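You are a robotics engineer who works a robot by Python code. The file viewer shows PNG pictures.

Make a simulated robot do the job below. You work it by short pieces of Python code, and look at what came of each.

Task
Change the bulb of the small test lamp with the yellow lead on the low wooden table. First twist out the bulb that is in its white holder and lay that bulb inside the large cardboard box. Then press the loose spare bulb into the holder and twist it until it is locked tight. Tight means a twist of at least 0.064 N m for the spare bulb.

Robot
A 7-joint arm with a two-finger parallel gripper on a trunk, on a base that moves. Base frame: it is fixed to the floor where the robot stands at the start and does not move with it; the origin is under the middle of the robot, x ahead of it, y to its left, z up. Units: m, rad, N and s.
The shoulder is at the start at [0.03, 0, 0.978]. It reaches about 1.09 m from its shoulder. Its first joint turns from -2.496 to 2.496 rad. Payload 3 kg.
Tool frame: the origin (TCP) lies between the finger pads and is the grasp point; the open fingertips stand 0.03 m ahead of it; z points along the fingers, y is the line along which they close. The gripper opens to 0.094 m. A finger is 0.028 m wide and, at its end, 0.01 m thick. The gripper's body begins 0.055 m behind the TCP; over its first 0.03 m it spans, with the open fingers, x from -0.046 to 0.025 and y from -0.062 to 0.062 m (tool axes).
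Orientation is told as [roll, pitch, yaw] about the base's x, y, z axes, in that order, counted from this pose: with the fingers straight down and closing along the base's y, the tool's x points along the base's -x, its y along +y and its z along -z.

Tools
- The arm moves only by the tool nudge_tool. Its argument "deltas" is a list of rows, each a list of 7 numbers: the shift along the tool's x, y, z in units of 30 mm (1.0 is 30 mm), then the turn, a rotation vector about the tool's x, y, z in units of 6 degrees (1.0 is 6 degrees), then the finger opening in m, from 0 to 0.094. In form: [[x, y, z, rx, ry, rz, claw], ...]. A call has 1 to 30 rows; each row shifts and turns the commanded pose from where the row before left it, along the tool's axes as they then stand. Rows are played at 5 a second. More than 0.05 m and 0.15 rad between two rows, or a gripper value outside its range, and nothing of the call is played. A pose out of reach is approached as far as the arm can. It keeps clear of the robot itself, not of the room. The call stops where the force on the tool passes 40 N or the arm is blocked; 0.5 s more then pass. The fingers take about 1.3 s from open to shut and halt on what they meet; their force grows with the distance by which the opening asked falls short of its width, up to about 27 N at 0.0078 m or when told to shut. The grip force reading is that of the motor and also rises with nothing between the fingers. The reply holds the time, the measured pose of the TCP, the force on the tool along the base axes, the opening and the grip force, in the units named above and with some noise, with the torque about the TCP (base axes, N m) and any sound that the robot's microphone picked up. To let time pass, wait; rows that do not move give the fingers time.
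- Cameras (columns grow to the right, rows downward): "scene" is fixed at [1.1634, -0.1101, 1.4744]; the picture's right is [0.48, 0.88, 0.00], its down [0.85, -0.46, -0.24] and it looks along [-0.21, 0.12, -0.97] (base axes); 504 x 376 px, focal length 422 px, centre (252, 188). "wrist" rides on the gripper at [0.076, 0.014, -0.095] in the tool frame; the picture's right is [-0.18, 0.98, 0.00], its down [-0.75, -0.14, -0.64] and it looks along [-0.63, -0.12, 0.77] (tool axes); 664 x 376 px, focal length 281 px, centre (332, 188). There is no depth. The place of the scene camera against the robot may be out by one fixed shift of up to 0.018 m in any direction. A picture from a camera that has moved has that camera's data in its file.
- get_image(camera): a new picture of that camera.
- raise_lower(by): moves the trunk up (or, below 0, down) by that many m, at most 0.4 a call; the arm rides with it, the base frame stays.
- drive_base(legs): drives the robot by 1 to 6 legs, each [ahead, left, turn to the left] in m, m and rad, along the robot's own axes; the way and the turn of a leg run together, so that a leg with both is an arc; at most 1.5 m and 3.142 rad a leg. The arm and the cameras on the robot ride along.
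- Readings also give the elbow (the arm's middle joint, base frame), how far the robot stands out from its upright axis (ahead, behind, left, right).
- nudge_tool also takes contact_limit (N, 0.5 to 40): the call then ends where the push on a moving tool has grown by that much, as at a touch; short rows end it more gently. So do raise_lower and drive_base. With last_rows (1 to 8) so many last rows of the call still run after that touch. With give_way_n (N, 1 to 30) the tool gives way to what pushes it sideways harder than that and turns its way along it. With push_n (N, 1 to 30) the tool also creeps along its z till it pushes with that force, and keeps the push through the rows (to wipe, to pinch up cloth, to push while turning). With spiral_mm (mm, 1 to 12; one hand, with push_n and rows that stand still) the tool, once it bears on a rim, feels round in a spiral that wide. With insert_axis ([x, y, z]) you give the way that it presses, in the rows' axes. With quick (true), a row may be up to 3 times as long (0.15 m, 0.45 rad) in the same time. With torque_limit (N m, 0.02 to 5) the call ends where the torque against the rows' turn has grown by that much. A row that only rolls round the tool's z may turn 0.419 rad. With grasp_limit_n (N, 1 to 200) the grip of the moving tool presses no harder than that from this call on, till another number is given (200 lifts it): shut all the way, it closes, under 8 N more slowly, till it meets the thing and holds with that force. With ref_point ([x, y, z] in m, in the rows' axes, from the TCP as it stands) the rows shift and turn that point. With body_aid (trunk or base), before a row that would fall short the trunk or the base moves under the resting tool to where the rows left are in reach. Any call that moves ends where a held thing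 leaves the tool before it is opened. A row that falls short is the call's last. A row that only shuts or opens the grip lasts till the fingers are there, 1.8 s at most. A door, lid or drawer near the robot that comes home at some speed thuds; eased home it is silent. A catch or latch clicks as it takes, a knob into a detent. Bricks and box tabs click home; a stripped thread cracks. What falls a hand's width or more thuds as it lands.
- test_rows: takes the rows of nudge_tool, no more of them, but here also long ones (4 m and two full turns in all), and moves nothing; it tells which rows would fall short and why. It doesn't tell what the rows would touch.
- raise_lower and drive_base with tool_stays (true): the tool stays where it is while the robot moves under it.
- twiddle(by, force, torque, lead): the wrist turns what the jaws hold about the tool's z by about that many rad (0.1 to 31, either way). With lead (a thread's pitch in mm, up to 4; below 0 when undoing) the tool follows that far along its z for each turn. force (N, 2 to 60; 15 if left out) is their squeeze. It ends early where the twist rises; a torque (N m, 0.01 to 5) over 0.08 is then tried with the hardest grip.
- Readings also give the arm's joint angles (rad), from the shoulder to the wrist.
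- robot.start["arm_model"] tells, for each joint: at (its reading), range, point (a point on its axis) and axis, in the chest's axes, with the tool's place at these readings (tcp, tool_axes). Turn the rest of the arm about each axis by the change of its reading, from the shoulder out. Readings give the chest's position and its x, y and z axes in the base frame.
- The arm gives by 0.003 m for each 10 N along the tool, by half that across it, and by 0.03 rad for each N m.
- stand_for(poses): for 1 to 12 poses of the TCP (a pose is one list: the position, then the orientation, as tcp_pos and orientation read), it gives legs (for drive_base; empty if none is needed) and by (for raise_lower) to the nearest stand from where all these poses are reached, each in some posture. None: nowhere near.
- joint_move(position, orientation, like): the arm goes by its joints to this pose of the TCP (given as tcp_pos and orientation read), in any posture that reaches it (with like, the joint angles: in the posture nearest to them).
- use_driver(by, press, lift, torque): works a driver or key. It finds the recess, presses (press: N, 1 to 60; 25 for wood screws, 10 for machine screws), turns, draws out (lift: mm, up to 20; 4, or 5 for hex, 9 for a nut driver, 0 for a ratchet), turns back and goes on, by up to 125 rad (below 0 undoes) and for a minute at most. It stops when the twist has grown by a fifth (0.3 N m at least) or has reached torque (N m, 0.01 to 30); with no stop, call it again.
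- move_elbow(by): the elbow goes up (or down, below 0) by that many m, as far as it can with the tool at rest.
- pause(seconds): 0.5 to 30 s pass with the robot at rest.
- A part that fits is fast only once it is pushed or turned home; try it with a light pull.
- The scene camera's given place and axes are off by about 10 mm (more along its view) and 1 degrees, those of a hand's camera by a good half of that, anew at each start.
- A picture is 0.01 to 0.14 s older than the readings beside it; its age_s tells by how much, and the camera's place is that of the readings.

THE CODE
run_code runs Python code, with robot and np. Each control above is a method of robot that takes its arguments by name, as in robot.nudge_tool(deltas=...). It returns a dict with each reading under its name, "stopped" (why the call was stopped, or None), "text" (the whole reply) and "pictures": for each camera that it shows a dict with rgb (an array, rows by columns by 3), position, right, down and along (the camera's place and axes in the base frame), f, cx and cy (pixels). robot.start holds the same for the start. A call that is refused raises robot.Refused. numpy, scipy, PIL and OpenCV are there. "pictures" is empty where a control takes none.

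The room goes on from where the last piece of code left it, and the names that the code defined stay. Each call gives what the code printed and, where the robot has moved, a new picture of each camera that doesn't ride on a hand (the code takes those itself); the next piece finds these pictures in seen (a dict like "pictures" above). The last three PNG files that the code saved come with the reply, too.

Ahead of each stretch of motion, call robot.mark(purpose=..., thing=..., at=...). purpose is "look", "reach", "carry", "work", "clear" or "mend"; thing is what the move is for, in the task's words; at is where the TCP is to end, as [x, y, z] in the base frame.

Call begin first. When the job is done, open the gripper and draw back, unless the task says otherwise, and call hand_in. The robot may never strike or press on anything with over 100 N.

Request:
begin()

```text
The code runs in /workdir/runs/start0.
t: 0.0
tcp_pos: [0.4462, 0.3521, 0.7969]
orientation: [0.001, 0.003, 0.0]
ft_force: [0.1, -0.1, 0.4]
ft_torque: [0.0, 0.03, -0.02]
grip_width: 0.0938
grip_force: 0.1
joint angles: [-0.778, 0.349, 0.084, 0.379, -0.152, 0.19, 0.761]
elbow: [0.3661, 0.2745, 1.237]
trunk travel left (down, up): [-0.069, 0.321]
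robot x, y, heading: [-0.0019, -0.0016, 0.001]
stands out: [0.512, 0.265, 0.418, 0.235]
chest position: [0.0018, 0.0038, 1.0624]
chest axes: [[1.0, 0.0, -0.0022], [0.0, 1.0, -0.0031], [0.0022, 0.0031, 1.0]]
at 0 s; pictures: scene
```

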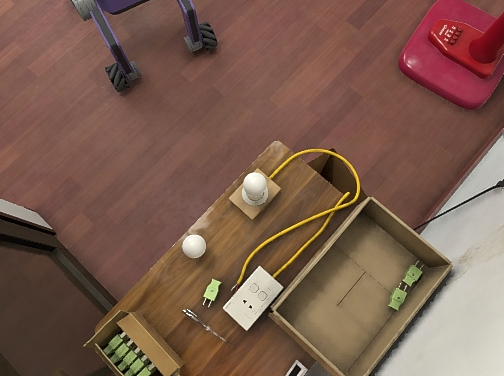

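```python
from PIL import Image
import cv2
s=robot.start
for k,v in s.items():
    if k not in('pictures','text'): print(k,v)
for c,p in s['pictures'].items():
    print(c,{k:v for k,v in p.items() if k!='rgb'})
r=robot.get_image(camera='scene'); ps=r['pictures']['scene']
Image.fromarray(ps['rgb']).crop((150,130,400,376)).resize((1250,1230),Image.LANCZOS).save('s.png')
r=robot.get_image(camera='wrist'); pw=r['pictures']['wrist']
print({k:v for k,v in pw.items() if k!='rgb'})
Image.fromarray(pw['rgb']).resize((1328,752),Image.LANCZOS).save('w.png')
```

```text
stopped None
t 0.0
tcp_pos [0.4462, 0.3521, 0.7969]
orientation [0.001, 0.003, 0.0]
ft_force [0.1, -0.1, 0.4]
ft_torque [0.0, 0.03, -0.02]
grip_width 0.0938
grip_force 0.1
joint angles [-0.778, 0.349, 0.084, 0.379, -0.152, 0.19, 0.761]
elbow [0.3661, 0.2745, 1.237]
trunk travel left (down, up) [-0.069, 0.321]
robot x, y, heading [-0.0019, -0.0016, 0.001]
stands out [0.512, 0.265, 0.418, 0.235]
chest position [0.0018, 0.0038, 1.0624]
chest axes [[1.0, 0.0, -0.0022], [0.0, 1.0, -0.0031], [0.0022, 0.0031, 1.0]]
arm_model {'at': [-0.77859, 0.34941, 0.08412, 0.37926, -0.15184, 0.19094, 0.76009], 'range': [[-2.46091, 2.46091], [-0.41888, 0.64577], [-0.62832, 0.62832], [-0.29671, 0.64577], [-2.86234, 2.86234], [-0.68068, 0.68068], [-3.00197, 3.00197]], 'point': [[0.0278, -0.003, -0.0841], [0.0752, 0.0436, 0.1174], [0.163, 0.1221, 0.1858], [0.3628, 0.2699, 0.1737], [0.3898, 0.2957, 0.1167], [0.4421, 0.3459, -0.0643], [0.4423, 0.3463, -0.1243]], 'axis': [[0.0022, 0.0031, -1.0], [-2.107, 2.1356, 0.0019], [0.7145, 0.7064, -1.7293], [-2.3573, 3.2137, 0.3389], [0.3955, 0.3784, -0.8369], [-2.0673, 2.174, 0.0059], [0.0031, 0.0057, -1.0]], 'slides': [False, False, False, False, False, False, False], 'tcp': [0.4427, 0.347, -0.2593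], 'tool_axes': [[-1.0, -0.0001, -0.0031], [-0.0001, 1.0, 0.0057], [0.0031, 0.0057, -1.0]]}
scene {'position': array([ 1.1634, -0.1101,  1.4744]), 'right': array([0.4773, 0.8787, 0.    ]), 'down': array([ 0.8522, -0.4629, -0.2436]), 'along': array([-0.2141,  0.1163, -0.9699]), 'f': 422.4, 'cx': 252.0, 'cy': 188.0, 'age_s': 0.027}
wrist {'position': array([0.3709, 0.3659, 0.8919]), 'right': array([ 1.836e-01,  9.830e-01, -8.000e-04]), 'down': array([ 0.7544, -0.1404,  0.6414]), 'along': array([ 0.6303, -0.1183, -0.7673]), 'f': 281.3, 'cx': 332.0, 'cy': 188.0, 'age_s': 0.036}
{'position': array([0.3709, 0.3659, 0.8919]), 'right': array([ 1.836e-01,  9.830e-01, -8.000e-04]), 'down': array([ 0.7544, -0.1404,  0.6414]), 'along': array([ 0.6303, -0.1183, -0.7673]), 'f': 281.3, 'cx': 332.0, 'cy': 188.0, 'age_s': 0.036}
at 0 s; pictures: s.png, w.png
```

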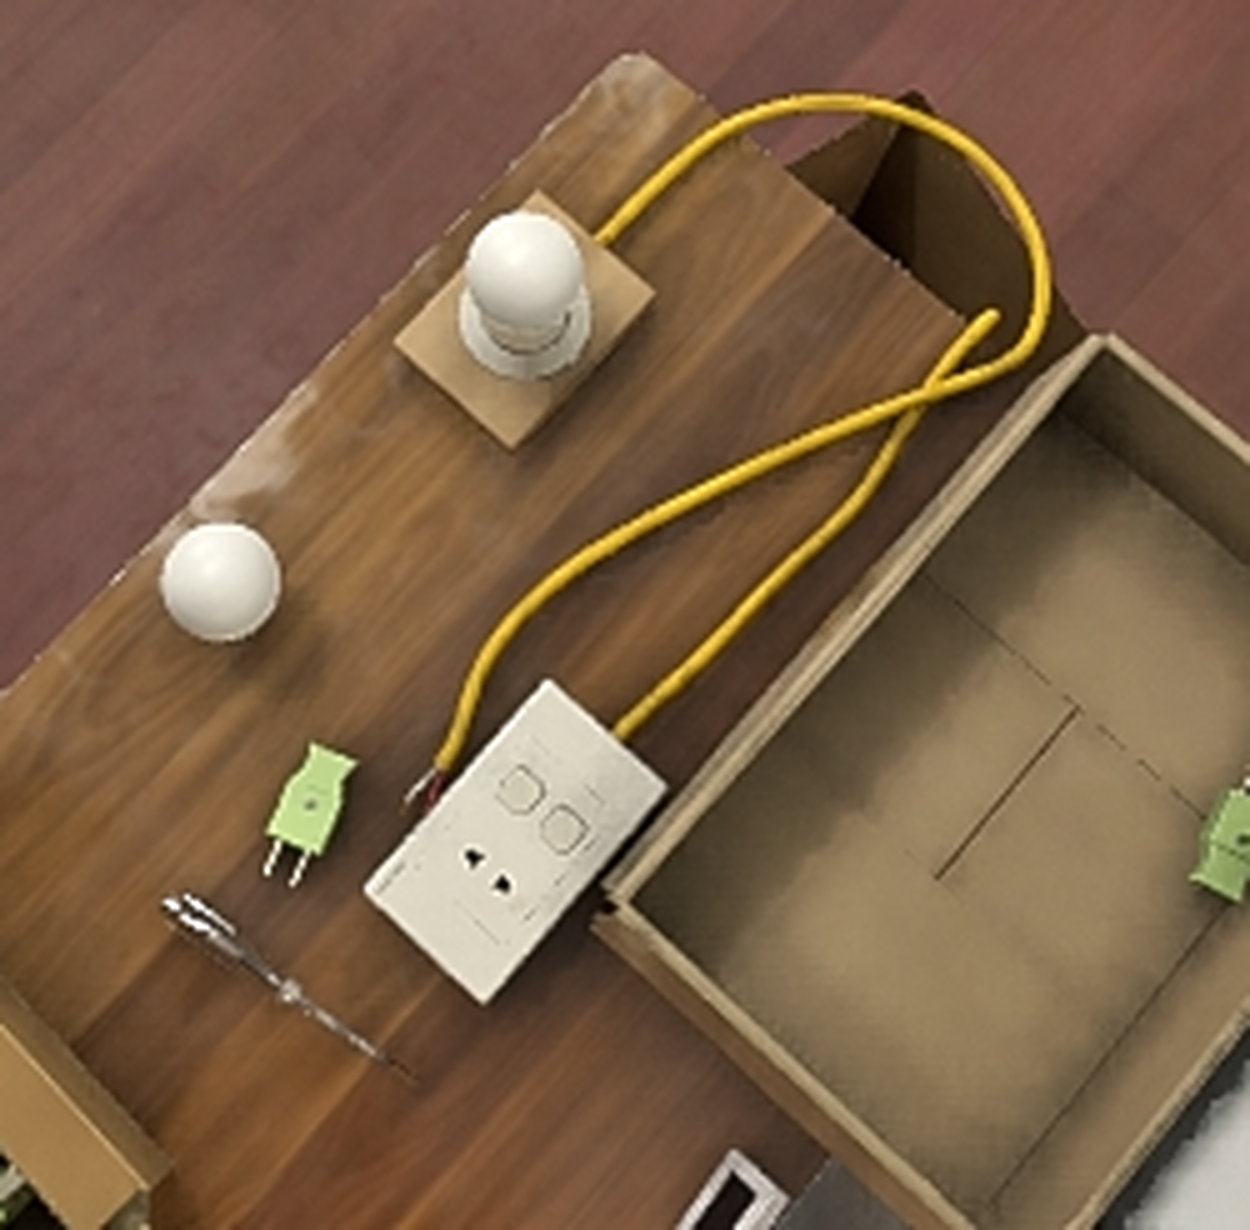

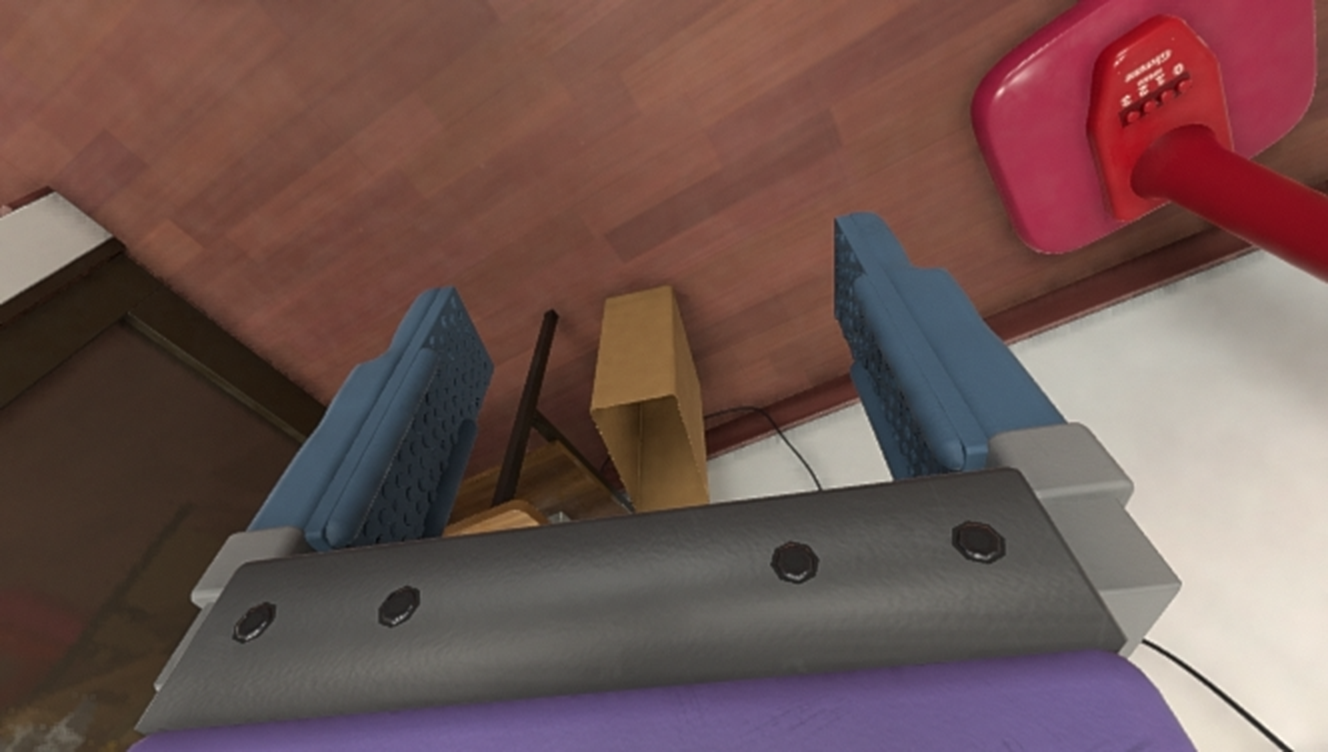

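```python
from scipy.spatial.transform import Rotation as Rot
def ray(p,u,v):
    d=np.array(p['along'])+(u-p['cx'])/p['f']*np.array(p['right'])+(v-p['cy'])/p['f']*np.array(p['down'])
    return np.array(p['position']),d/np.linalg.norm(d)
def atz(p,u,v,z):
    o,d=ray(p,u,v); return o+d*(z-o[2])/d[2]
def tri(rs):
    A=np.zeros((3,3));b=np.zeros(3)
    for o,d in rs:
        M=np.eye(3)-np.outer(d,d);A+=M;b+=M@o
    x=np.linalg.solve(A,b)
    return x,[float(np.linalg.norm(np.cross(x-o,d))) for o,d in rs]
def proj(p,X):
    d=np.array(X)-p['position'];z=d@p['along']
    return np.array([p['cx']+p['f']*(d@p['right'])/z,p['cy']+p['f']*(d@p['down'])/z])
def crop(p,box,k,name):
    im=Image.fromarray(p['rgb'] if isinstance(p,dict) else p).crop(box)
    im.resize((im.width*k,im.height*k),Image.BICUBIC).save(name)
def avg(cam,n=8):
    ps_=[robot.get_image(camera=cam)['pictures'][cam] for i in range(n)]
    p=dict(ps_[-1]); p['rgb']=np.mean([q['rgb'].astype(float) for q in ps_],0).round().astype(np.uint8)
    for k in('position','right','down','along'): p[k]=np.mean([q[k] for q in ps_],0)
    return p
ps0=avg('scene'); pw0=avg('wrist')
crop(pw0,(200,130,380,290),6,'w.png')
crop(ps0,(170,160,290,270),10,'s.png')
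print(tri([ray(ps0,277,141),ray(pw0,261,252)]))
for z in (0.45,0.5,0.55):
    print(z,atz(ps0,255,183,z+0.1),atz(ps0,255.5,195,z+.02),atz(ps0,194,246,z+0.07),atz(ps0,352,288,z))
print(robot.stand_for(poses=[[0.975,0,0.62,0,0,0],[0.975,0,0.78,0,0,0],[1.24,0.1,0.58,0,0,0],[1.24,0.1,0.78,0,0,0],[1.02,-0.17,0.58,0,0,0]])['text'])
```

```text
(array([0.86617933, 0.11325018, 0.48821205]), [0.0075017668906897286, 0.007501766890689729])
0.45 [0.95233289 0.01227831 0.55      ] [0.96124629 0.00943519 0.47      ] [ 1.00871135 -0.1747026   0.52      ] [1.26373851 0.10397495 0.45      ]
0.5 [0.96374933 0.00565898 0.6       ] [0.97130969 0.00348461 0.52      ] [ 1.01681533 -0.17131814  0.57      ] [1.25884108 0.09352615 0.5       ]
0.55 [ 9.75165764e-01 -9.60361738e-04  6.50000000e-01] [ 0.9813731  -0.00246597  0.57      ] [ 1.0249193  -0.16793368  0.62      ] [1.25394365 0.08307736 0.55      ]
legs: [[0.6, 0.0, 0.0]]
by: 0.0
at 0 s; pictures: scene, w.png, s.png
```

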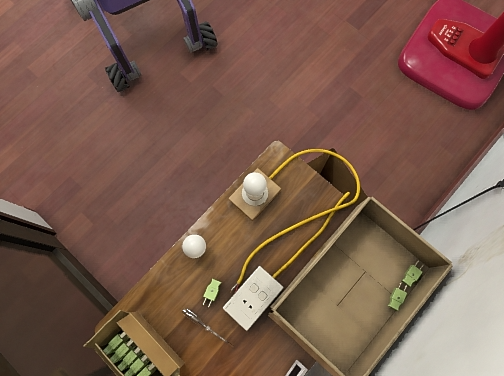

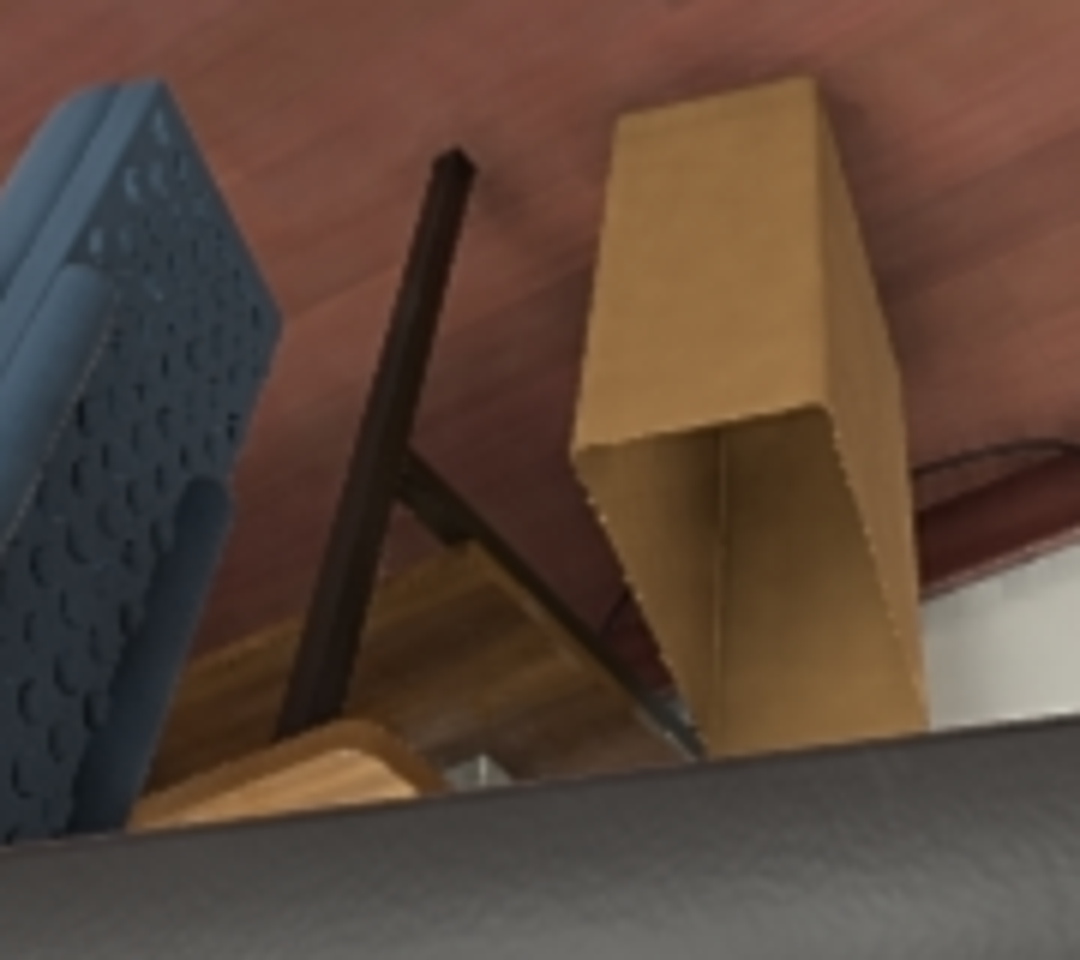

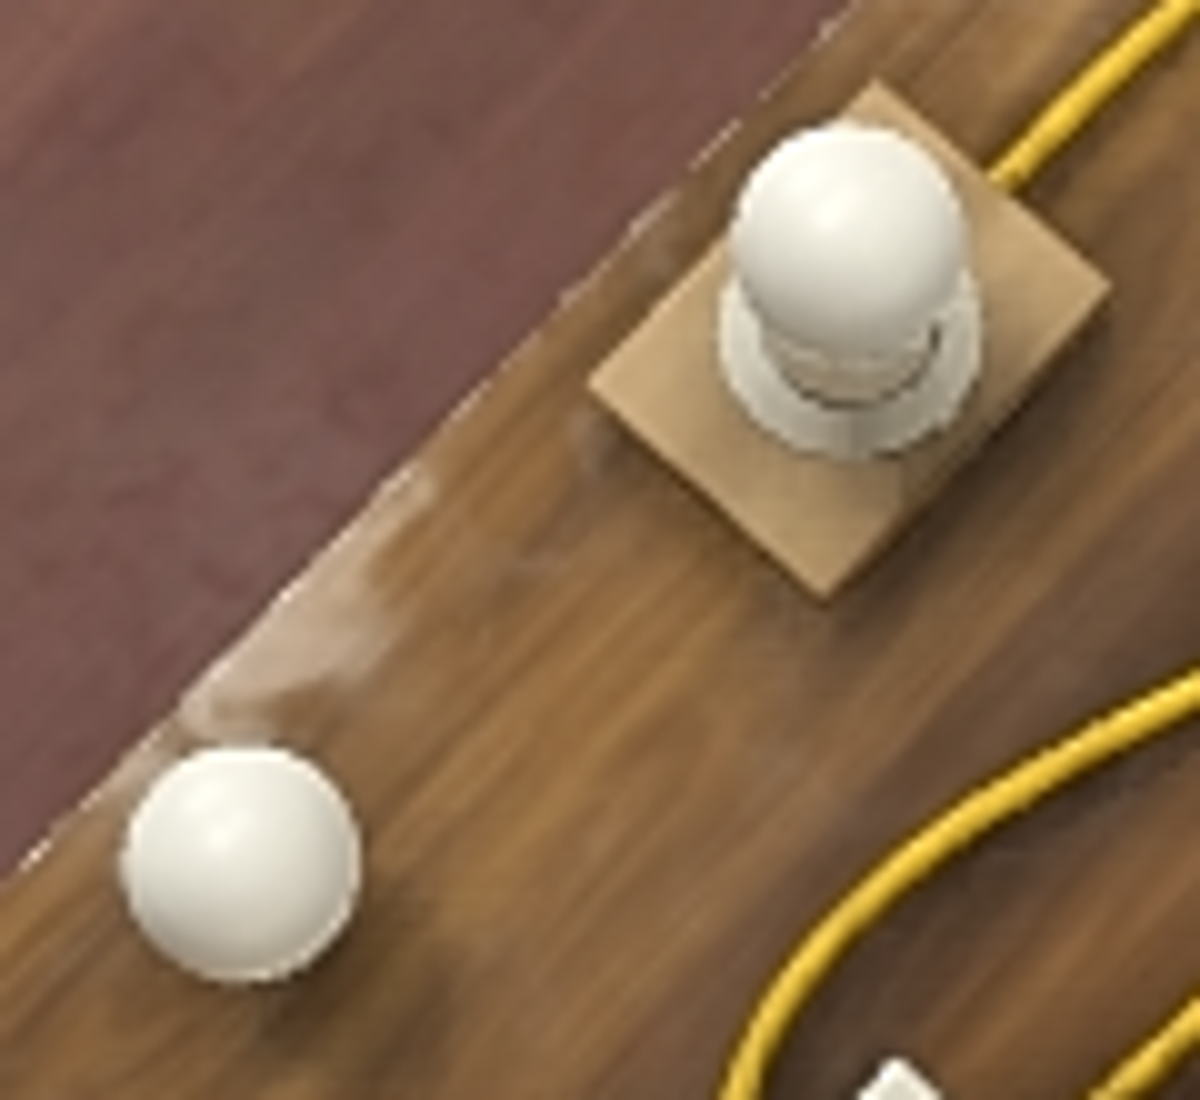

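```python
print('leg',atz(pw0,275.8,155.3,0),'bag',atz(pw0,200+618/6,130+118/6,0),atz(pw0,200+812/6,130+78/6,0))
print('bag top corner',tri([ray(pw0,200+825/6,130+405/6),ray(ps0,333,148.5)]))
for nm,uv,z in [('corner',(277,141),.49),('edge',(95,325),.49),('b1',(272,308),.59),('b2',(371,197),.59),('b3',(452,263),.59),('f2',(360,211),.49),('plug1',(398,298),.5),('plug2',(413,274),.5),('wl',(121,92),.05),('wr',(212,50),.05)]:
    print(nm,atz(ps0,*uv,z).round(3))
am=robot.start['arm_model']
AT=np.array(am['at']);RG=np.array(am['range']);PT=np.array(am['point']);AX=np.array(am['axis']);TC=np.array(am['tcp']);TA=np.array(am['tool_axes']).T
def fk(q):
    R=np.eye(3);t=np.zeros(3);pts=[]
    for i in range(7):
        pts.append(R@PT[i]+t)
        Ri=Rot.from_rotvec(AX[i]*(q[i]-AT[i])).as_matrix();ti=PT[i]-Ri@PT[i]
        t=R@ti+t;R=R@Ri
    return R@TC+t,R@TA,pts
R0=np.diag([-1.,1,-1])
def Rof(o): return Rot.from_euler('xyz',o).as_matrix()@R0
def oof(R): return Rot.from_matrix(R@R0.T).as_euler('xyz')
from scipy.optimize import least_squares
def ik(p,R,q0=AT):
    def f(q):
        a,B,_=fk(q);return np.r_[a-p,0.2*Rot.from_matrix(B@R.T).as_rotvec(),1e-4*(q-q0)]
    s=least_squares(f,np.clip(q0,RG[:,0]+1e-3,RG[:,1]-1e-3),bounds=(RG[:,0],RG[:,1]));return s.x,np.linalg.norm(s.fun[:6])
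q0=AT.copy();q0[0]=0;q0[6]=0
for cz in (1.0624,0.995):
  for z in (0.55,0.6,0.7):
    print(cz,z,[(x,round(ik(np.array([x,0,z-cz]),Rof([0,0,0]),q0)[1],3)) for x in (0.3,0.4,0.5,0.55,0.6,0.63,0.66,0.7)])
  for pit in (-0.3,-0.5,-0.8):
    print(cz,'pitch',pit,[(x,round(ik(np.array([x,0,0.54-cz]),Rof([0,pit,0]),q0)[1],3)) for x in (0.55,0.6,0.63,0.66,0.7,0.73)])
```

```text
leg [9.06996818e-01 4.97356321e-02 1.11022302e-16] bag [0.90165164 0.1566465  0.        ] [0.89562726 0.27958059 0.        ]
bag top corner (array([0.90748535, 0.29046878, 0.29146461]), [0.009502102997928589, 0.009502102997928658])
corner [0.87  0.119 0.49 ]
edge [ 1.055 -0.448  0.49 ]
b1 [ 1.206 -0.088  0.59 ]
b2 [1.108 0.211 0.59 ]
b3 [1.306 0.283 0.59 ]
f2 [1.118 0.206 0.49 ]
plug1 [1.326 0.172 0.5  ]
plug2 [1.298 0.231 0.5  ]
wl [ 0.298 -0.19   0.05 ]
wr [0.303 0.185 0.05 ]
1.0624 0.55 [(0.3, np.float64(0.0)), (0.4, np.float64(0.0)), (0.5, np.float64(0.0)), (0.55, np.float64(0.0)), (0.6, np.float64(0.027)), (0.63, np.float64(0.046)), (0.66, np.float64(0.066)), (0.7, np.float64(0.092))]
1.0624 0.6 [(0.3, np.float64(0.0)), (0.4, np.float64(0.0)), (0.5, np.float64(0.0)), (0.55, np.float64(0.0)), (0.6, np.float64(0.002)), (0.63, np.float64(0.021)), (0.66, np.float64(0.04)), (0.7, np.float64(0.067))]
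1.0624 0.7 [(0.3, np.float64(0.0)), (0.4, np.float64(0.0)), (0.5, np.float64(0.0)), (0.55, np.float64(0.0)), (0.6, np.float64(0.0)), (0.63, np.float64(0.0)), (0.66, np.float64(0.0)), (0.7, np.float64(0.027))]
1.0624 pitch -0.3 [(0.55, np.float64(0.0)), (0.6, np.float64(0.008)), (0.63, np.float64(0.024)), (0.66, np.float64(0.044)), (0.7, np.float64(0.071)), (0.73, np.float64(0.092))]
1.0624 pitch -0.5 [(0.55, np.float64(0.0)), (0.6, np.float64(0.0)), (0.63, np.float64(0.014)), (0.66, np.float64(0.032)), (0.7, np.float64(0.059)), (0.73, np.float64(0.08))]
1.0624 pitch -0.8 [(0.55, np.float64(0.0)), (0.6, np.float64(0.008)), (0.63, np.float64(0.019)), (0.66, np.float64(0.033)), (0.7, np.float64(0.056)), (0.73, np.float64(0.075))]
0.995 0.55 [(0.3, np.float64(0.0)), (0.4, np.float64(0.0)), (0.5, np.float64(0.0)), (0.55, np.float64(0.0)), (0.6, np.float64(0.0)), (0.63, np.float64(0.013)), (0.66, np.float64(0.032)), (0.7, np.float64(0.059))]
0.995 0.6 [(0.3, np.float64(0.0)), (0.4, np.float64(0.0)), (0.5, np.float64(0.0)), (0.55, np.float64(0.0)), (0.6, np.float64(0.0)), (0.63, np.float64(0.0)), (0.66, np.float64(0.012)), (0.7, np.float64(0.039))]
0.995 0.7 [(0.3, np.float64(0.0)), (0.4, np.float64(0.0)), (0.5, np.float64(0.0)), (0.55, np.float64(0.0)), (0.6, np.float64(0.0)), (0.63, np.float64(0.0)), (0.66, np.float64(0.0)), (0.7, np.float64(0.008))]
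0.995 pitch -0.3 [(0.55, np.float64(0.0)), (0.6, np.float64(0.0)), (0.63, np.float64(0.0)), (0.66, np.float64(0.004)), (0.7, np.float64(0.032)), (0.73, np.float64(0.054))]
0.995 pitch -0.5 [(0.55, np.float64(0.0)), (0.6, np.float64(0.0)), (0.63, np.float64(0.0)), (0.66, np.float64(0.0)), (0.7, np.float64(0.016)), (0.73, np.float64(0.039))]
0.995 pitch -0.8 [(0.55, np.float64(0.0)), (0.6, np.float64(0.0)), (0.63, np.float64(0.0)), (0.66, np.float64(0.0)), (0.7, np.float64(0.005)), (0.73, np.float64(0.027))]
at 0 s; pictures: none, as the robot has not moved
```

```python
last=robot.start
LOG=[]
def show(r,full=False):
    global last; last=r; LOG.append(r)
    if full: print(r['text'])
    else: print({k:r.get(k) for k in('t','stopped','tcp_pos','orientation','ft_force','ft_torque','grip_width','grip_force')})
    return r
robot.mark(purpose='reach',thing='bulb in the white holder of the test lamp',at=[0.96,0.005,0.60])
show(robot.drive_base(legs=[[0.585,0,0]]),True)
pw1=avg('wrist',4); crop(pw1,(0,0,664,376),2,'w.png')
```

```text
t: 3.2
tcp_pos: [1.0422, 0.3478, 0.7969]
orientation: [-0.002, 0.005, -0.008]
ft_force: [0.6, 0.5, -0.4]
ft_torque: [-0.01, 0.0, 0.02]
grip_width: 0.0938
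grip_force: 0.0
joint angles: [-0.778, 0.349, 0.084, 0.379, -0.152, 0.192, 0.761]
elbow: [0.9596, 0.2689, 1.2333]
trunk travel left (down, up): [-0.069, 0.321]
robot x, y, heading: [0.5951, -0.0013, -0.004]
stands out: [0.513, 0.284, 0.418, 0.236]
chest position: [0.595, 0.0016, 1.061]
chest axes: [[1.0, -0.0062, -0.0034], [0.0062, 1.0, -0.0031], [0.0034, 0.003, 1.0]]
at 3 s; pictures: scene, w.png
```

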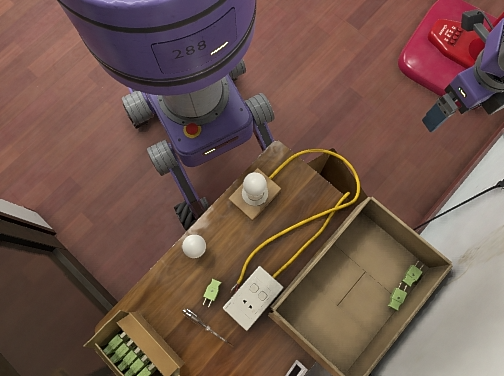

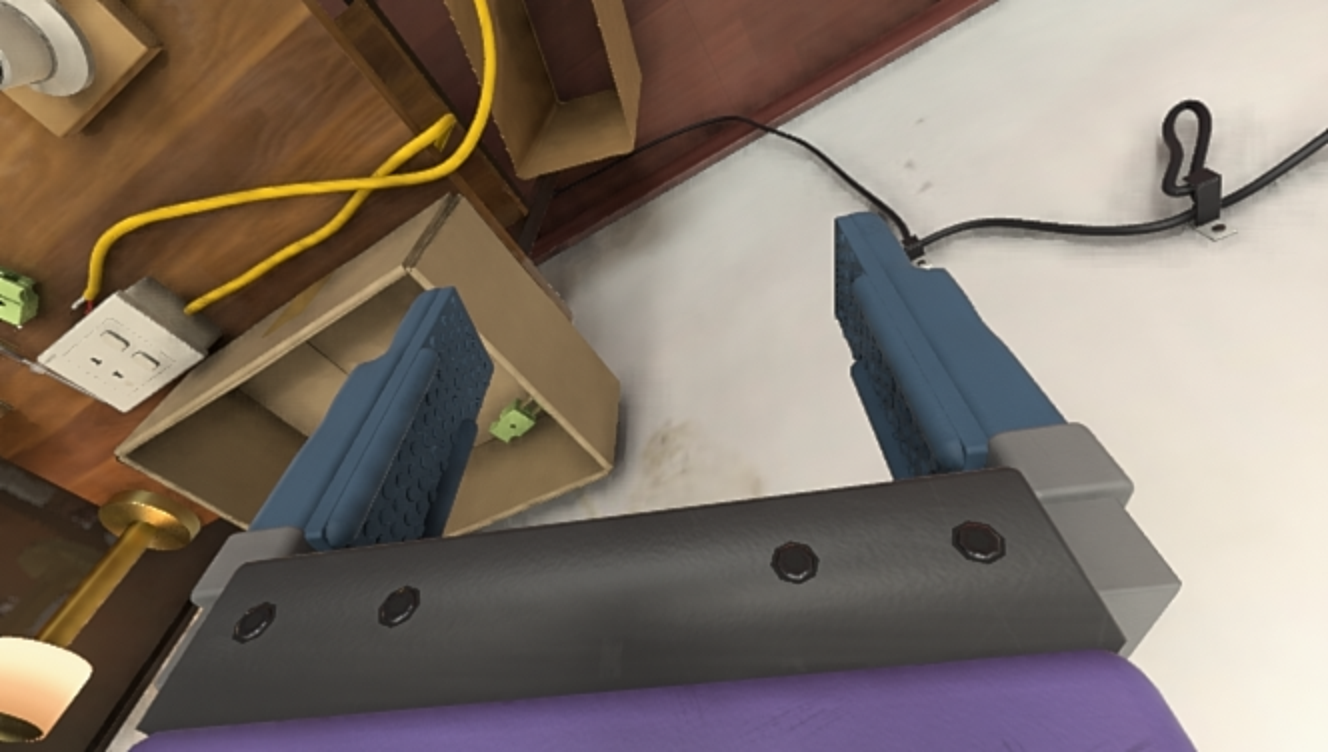

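```python
pairs={'rimNL':((409,267),(371,197.5)),'rimNR':((118,455),(272,308)),'rimFL':((610,470),(452,263)),'blkFR':((60,136),(252.2,220)),'blkFL':((160,47),(281,188.6)),'sock1':((38,357),(223,307.5)),'sock2':((124,411),(247,330.6)),'plug':((513,426),(413,274))}
for k,(a,b) in pairs.items():
    x,e=tri([ray(pw1,a[0]/2,a[1]/2),ray(ps0,*b)]);print(k,x.round(3),round(e[0],4))
def cur(): return np.array(last['tcp_pos']),Rof(last['orientation'])
def rows_from(poses,claws,start=None):
    p,R=start if start is not None else cur(); rows=[]
    if np.isscalar(claws): claws=[claws]*len(poses)
    for (p2,R2),c in zip(poses,claws):
        d=R.T@(np.array(p2)-p)/0.03; rv=Rot.from_matrix(R.T@R2).as_rotvec()/np.radians(6)
        rows.append([*map(float,d),*map(float,rv),float(c)]); p,R=np.array(p2),R2
    return rows
from math import comb
def path(p1,o1,via=(),n=None,start=None,step=0.025,rstep=0.1,ease=True):
    p0,Ra=start if start is not None else cur(); Rb=Rof(o1) if np.ndim(o1)==1 else o1
    P=np.array([p0,*via,p1],float);m=len(P)-1
    rv=Rot.from_matrix(Rb@Ra.T).as_rotvec()
    L=np.linalg.norm(np.diff(P,axis=0),axis=1).sum()
    if n is None: n=int(max(2,np.ceil(L/step),np.ceil(np.linalg.norm(rv)/rstep)))
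    out=[]
    for i in range(1,n+1):
        s=i/n
        if ease: s=0.4*s+0.6*(3*s*s-2*s**3)
        out.append((sum(comb(m,j)*s**j*(1-s)**(m-j)*P[j] for j in range(m+1)),Rot.from_rotvec(rv*s).as_matrix()@Ra))
    return out
rows=rows_from(path([0.965,0.11,0.70],[0,0,-1.45]),0.094)
print(len(rows),robot.test_rows(deltas=rows)['text'])
```

```text
rimNL [1.101 0.197 0.612] 0.0102
rimNR [ 1.201 -0.09   0.611] 0.0053
rimFL [1.296 0.265 0.607] 0.0114
blkFR [ 1.012 -0.033  0.52 ] 0.0078
blkFL [0.979 0.063 0.516] 0.0063
sock1 [ 1.151 -0.18   0.536] 0.0076
sock2 [ 1.216 -0.158  0.537] 0.0086
plug [1.274 0.192 0.574] 0.0184
15 every row is in reach
at 3 s; pictures: scene
```

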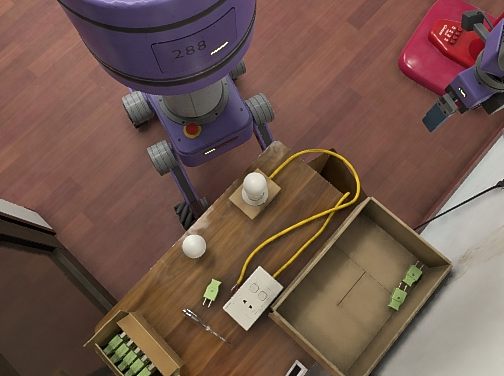

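```python
robot.mark(purpose='reach',thing='bulb in the white holder of the test lamp',at=[0.962,0.0,0.605])
show(robot.nudge_tool(deltas=rows_from(path([0.968,0.09,0.715],[0,0,-1.45]),0.094)),True)
pw2=avg('wrist',6); crop(pw2,(0,0,664,376),2,'w.png'); crop(pw2,(240,120,420,280),6,'w2.png')
```

```text
t: 7.3
tcp_pos: [0.9678, 0.0894, 0.7169]
orientation: [0.007, 0.0, -1.445]
ft_force: [0.4, -0.9, -0.1]
ft_torque: [0.0, -0.01, -0.02]
grip_width: 0.0938
grip_force: 0.1
joint angles: [-0.274, 0.347, 0.052, 0.574, 0.241, -0.072, 1.388]
elbow: [1.0056, 0.0855, 1.1751]
joints allow a turn about the tool's z of: [3.142, -6.283]
trunk travel left (down, up): [-0.069, 0.321]
robot x, y, heading: [0.592, -0.0036, -0.004]
stands out: [0.482, 0.284, 0.237, 0.236]
chest position: [0.5946, 0.0003, 1.0624]
chest axes: [[1.0, -0.0062, -0.0023], [0.0062, 1.0, -0.0013], [0.0023, 0.0013, 1.0]]
at 7 s; pictures: scene, w.png, w2.png
```

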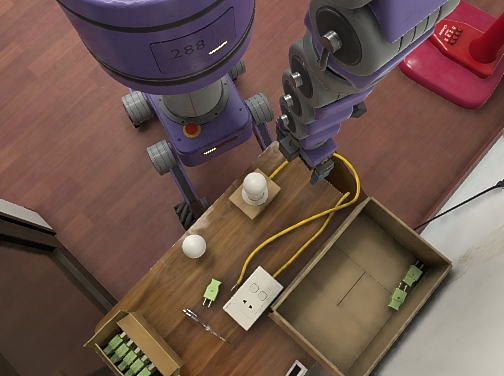

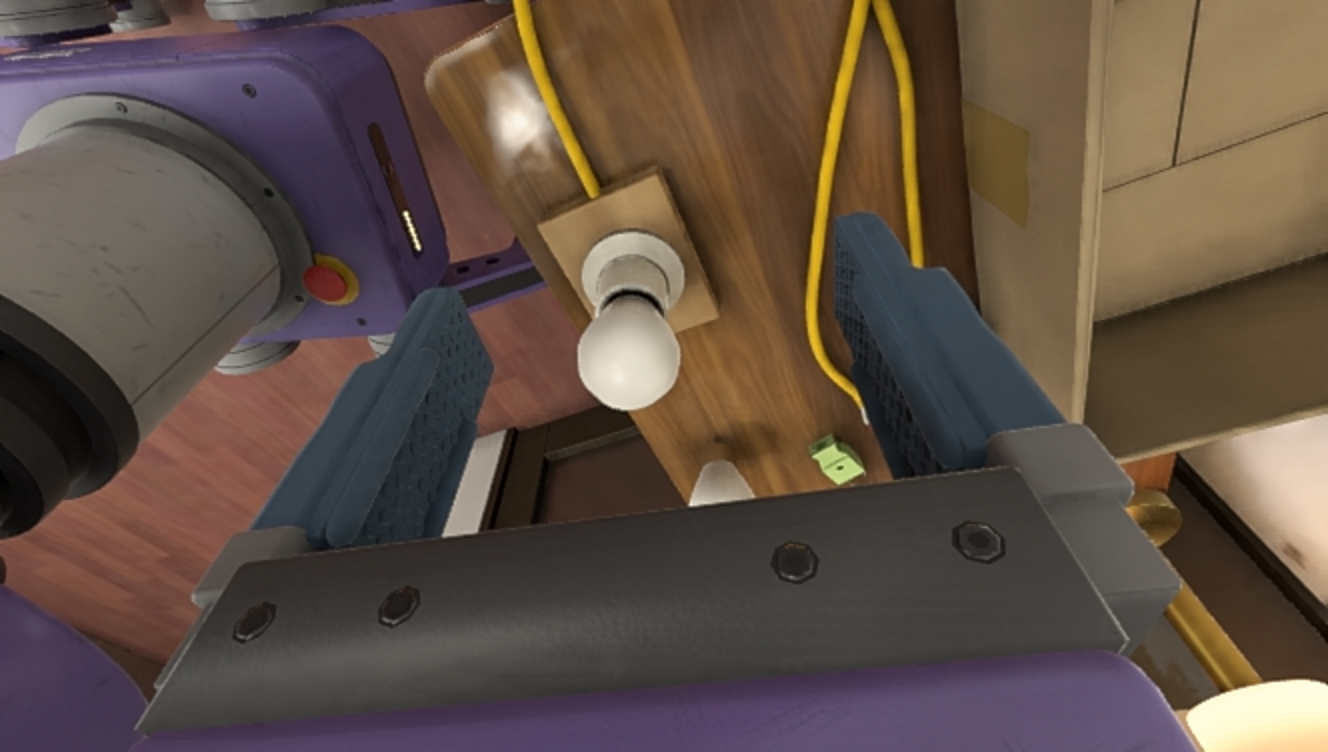

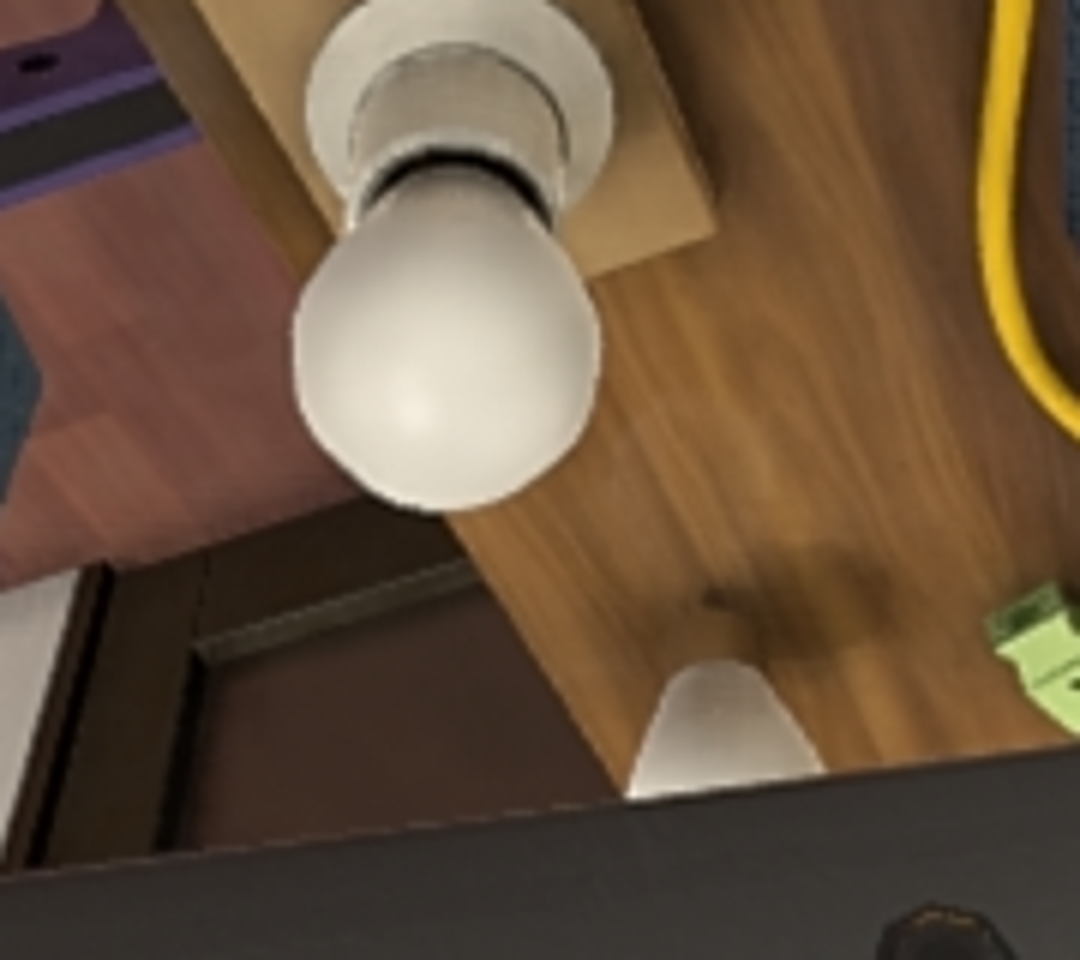

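```python
crop(pw2,(335,205,390,260),18,'w.png'); crop(pw2,(255,70,375,215),8,'w2.png')
print('blkFR',tri([ray(pw1,30,68),ray(pw2,359.3,158.8)]))
print('blkFL',tri([ray(pw1,80,23.5),ray(pw2,329.5,86.5)]))
print('blkFR s',tri([ray(ps0,252.2,220),ray(pw2,359.3,158.8)]))
print('blkFL s',tri([ray(ps0,281,188.6),ray(pw2,329.5,86.5)]))
print('globe',tri([ray(ps0,254.9,184),ray(pw2,314.5,179)]))
print('spare foot',atz(pw2,359,220,0.5))
```

```text
blkFR (array([ 0.99967681, -0.02673449,  0.52854551]), [0.003590764283955302, 0.00359076428395526])
blkFL (array([0.96935332, 0.05711314, 0.51235205]), [0.0037939023371556316, 0.003793902337155743])
blkFR s (array([ 1.00759058, -0.03367844,  0.51242486]), [0.010835987182477151, 0.010835987182477184])
blkFL s (array([0.97540629, 0.06117124, 0.51542273]), [0.010227527215323252, 0.010227527215322964])
globe (array([0.95644416, 0.00366742, 0.59967823]), [0.008909025987607075, 0.008909025987606968])
spare foot [ 0.99819753 -0.16337386  0.5       ]
at 7 s; pictures: w.png, w2.png
```

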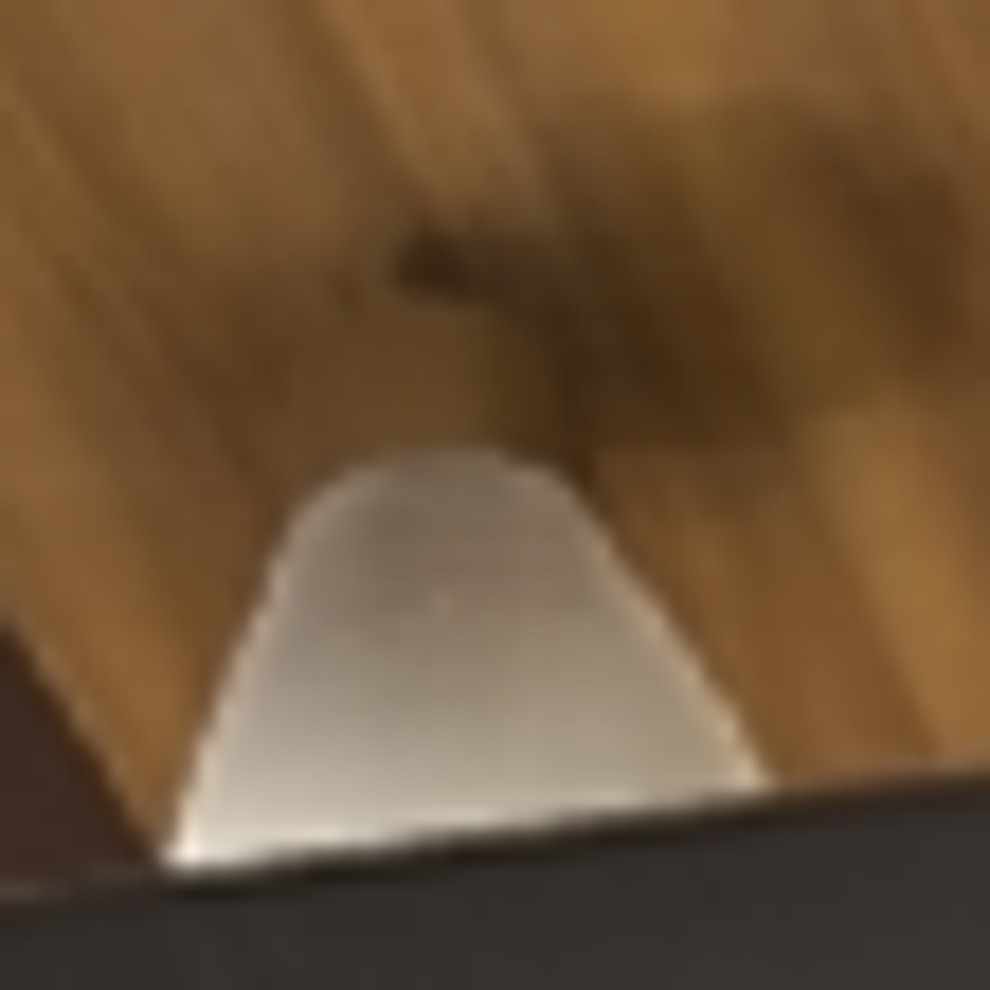

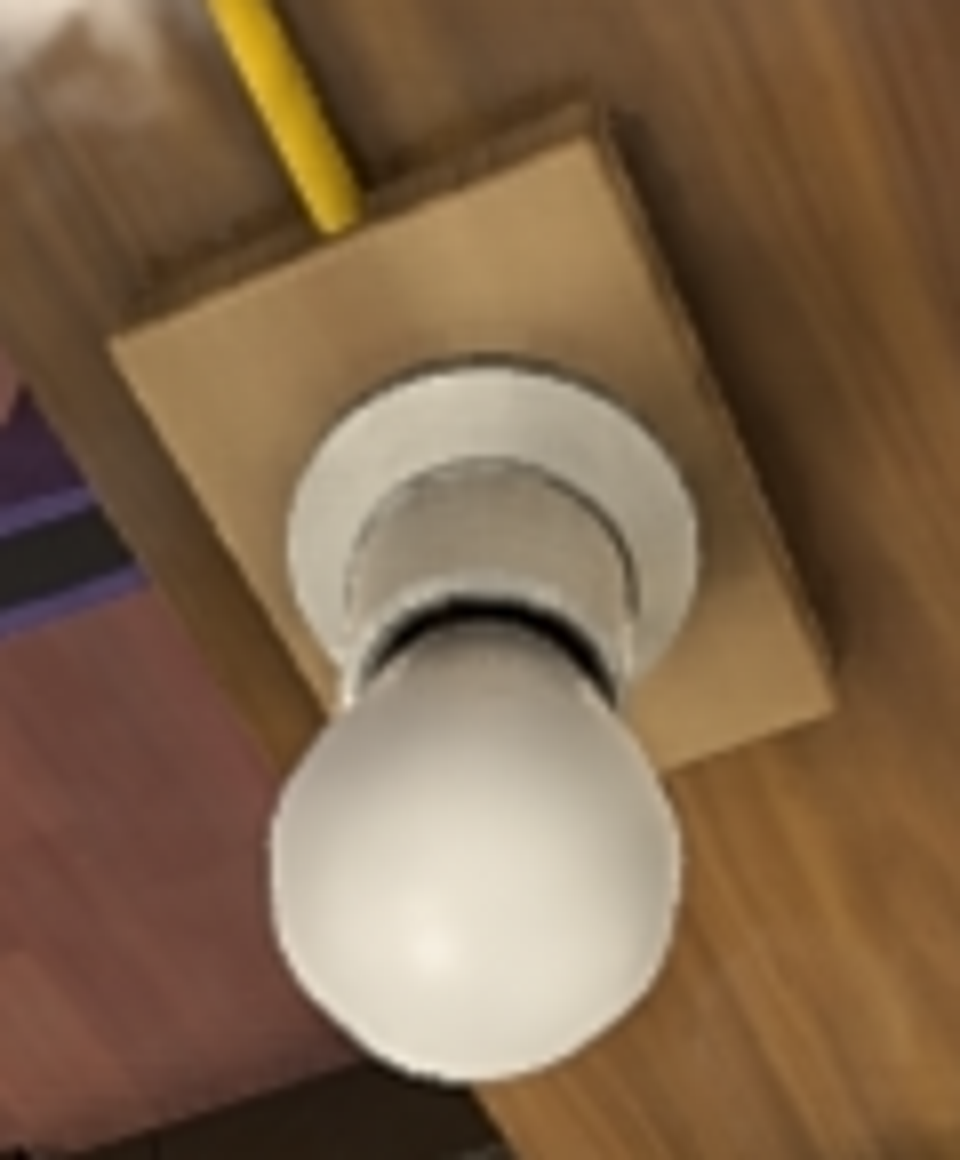

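```python
def snap(n=6):
    rs=[robot.get_image(camera='wrist') for i in range(n)]
    ps_=[r['pictures']['wrist'] for r in rs]
    p=dict(ps_[-1]); p['rgb']=np.mean([q['rgb'].astype(float) for q in ps_],0).round().astype(np.uint8)
    for k in('position','right','down','along'): p[k]=np.mean([q[k] for q in ps_],0)
    p['sd']=np.std([q['position'] for q in ps_],0); p['tcp']=np.array(last['tcp_pos']);p['R']=Rof(last['orientation']);p['r']=rs[-1]['text']
    return p
pw2b=snap(); print(pw2b['sd'],pw2b['r'],pw2b['position'],pw2['position'])
print(atz(pw2,314.5,179,0.6))
show(robot.nudge_tool(deltas=rows_from(path([0.949,0.004,0.66],[0,0,-1.57],via=[[0.952,0.015,0.70]]),0.094)))
pw3=snap(); crop(pw3,(0,0,664,376),2,'w.png'); crop(pw3,(230,0,420,190),6,'w2.png')
```

```text
[0. 0. 0.] taken [0.9727 0.1654 0.8112] [0.9727 0.1654 0.8112]
[0.94760592 0.00147552 0.6       ]
{'t': 8.9, 'stopped': None, 'tcp_pos': [0.9465, 0.0013, 0.6582], 'orientation': [-0.004, 0.0, -1.568], 'ft_force': [-0.1, 0.1, 0.6], 'ft_torque': [0.01, -0.01, 0.0], 'grip_width': 0.0938, 'grip_force': 0.0}
at 9 s; pictures: scene, w.png, w2.png
```

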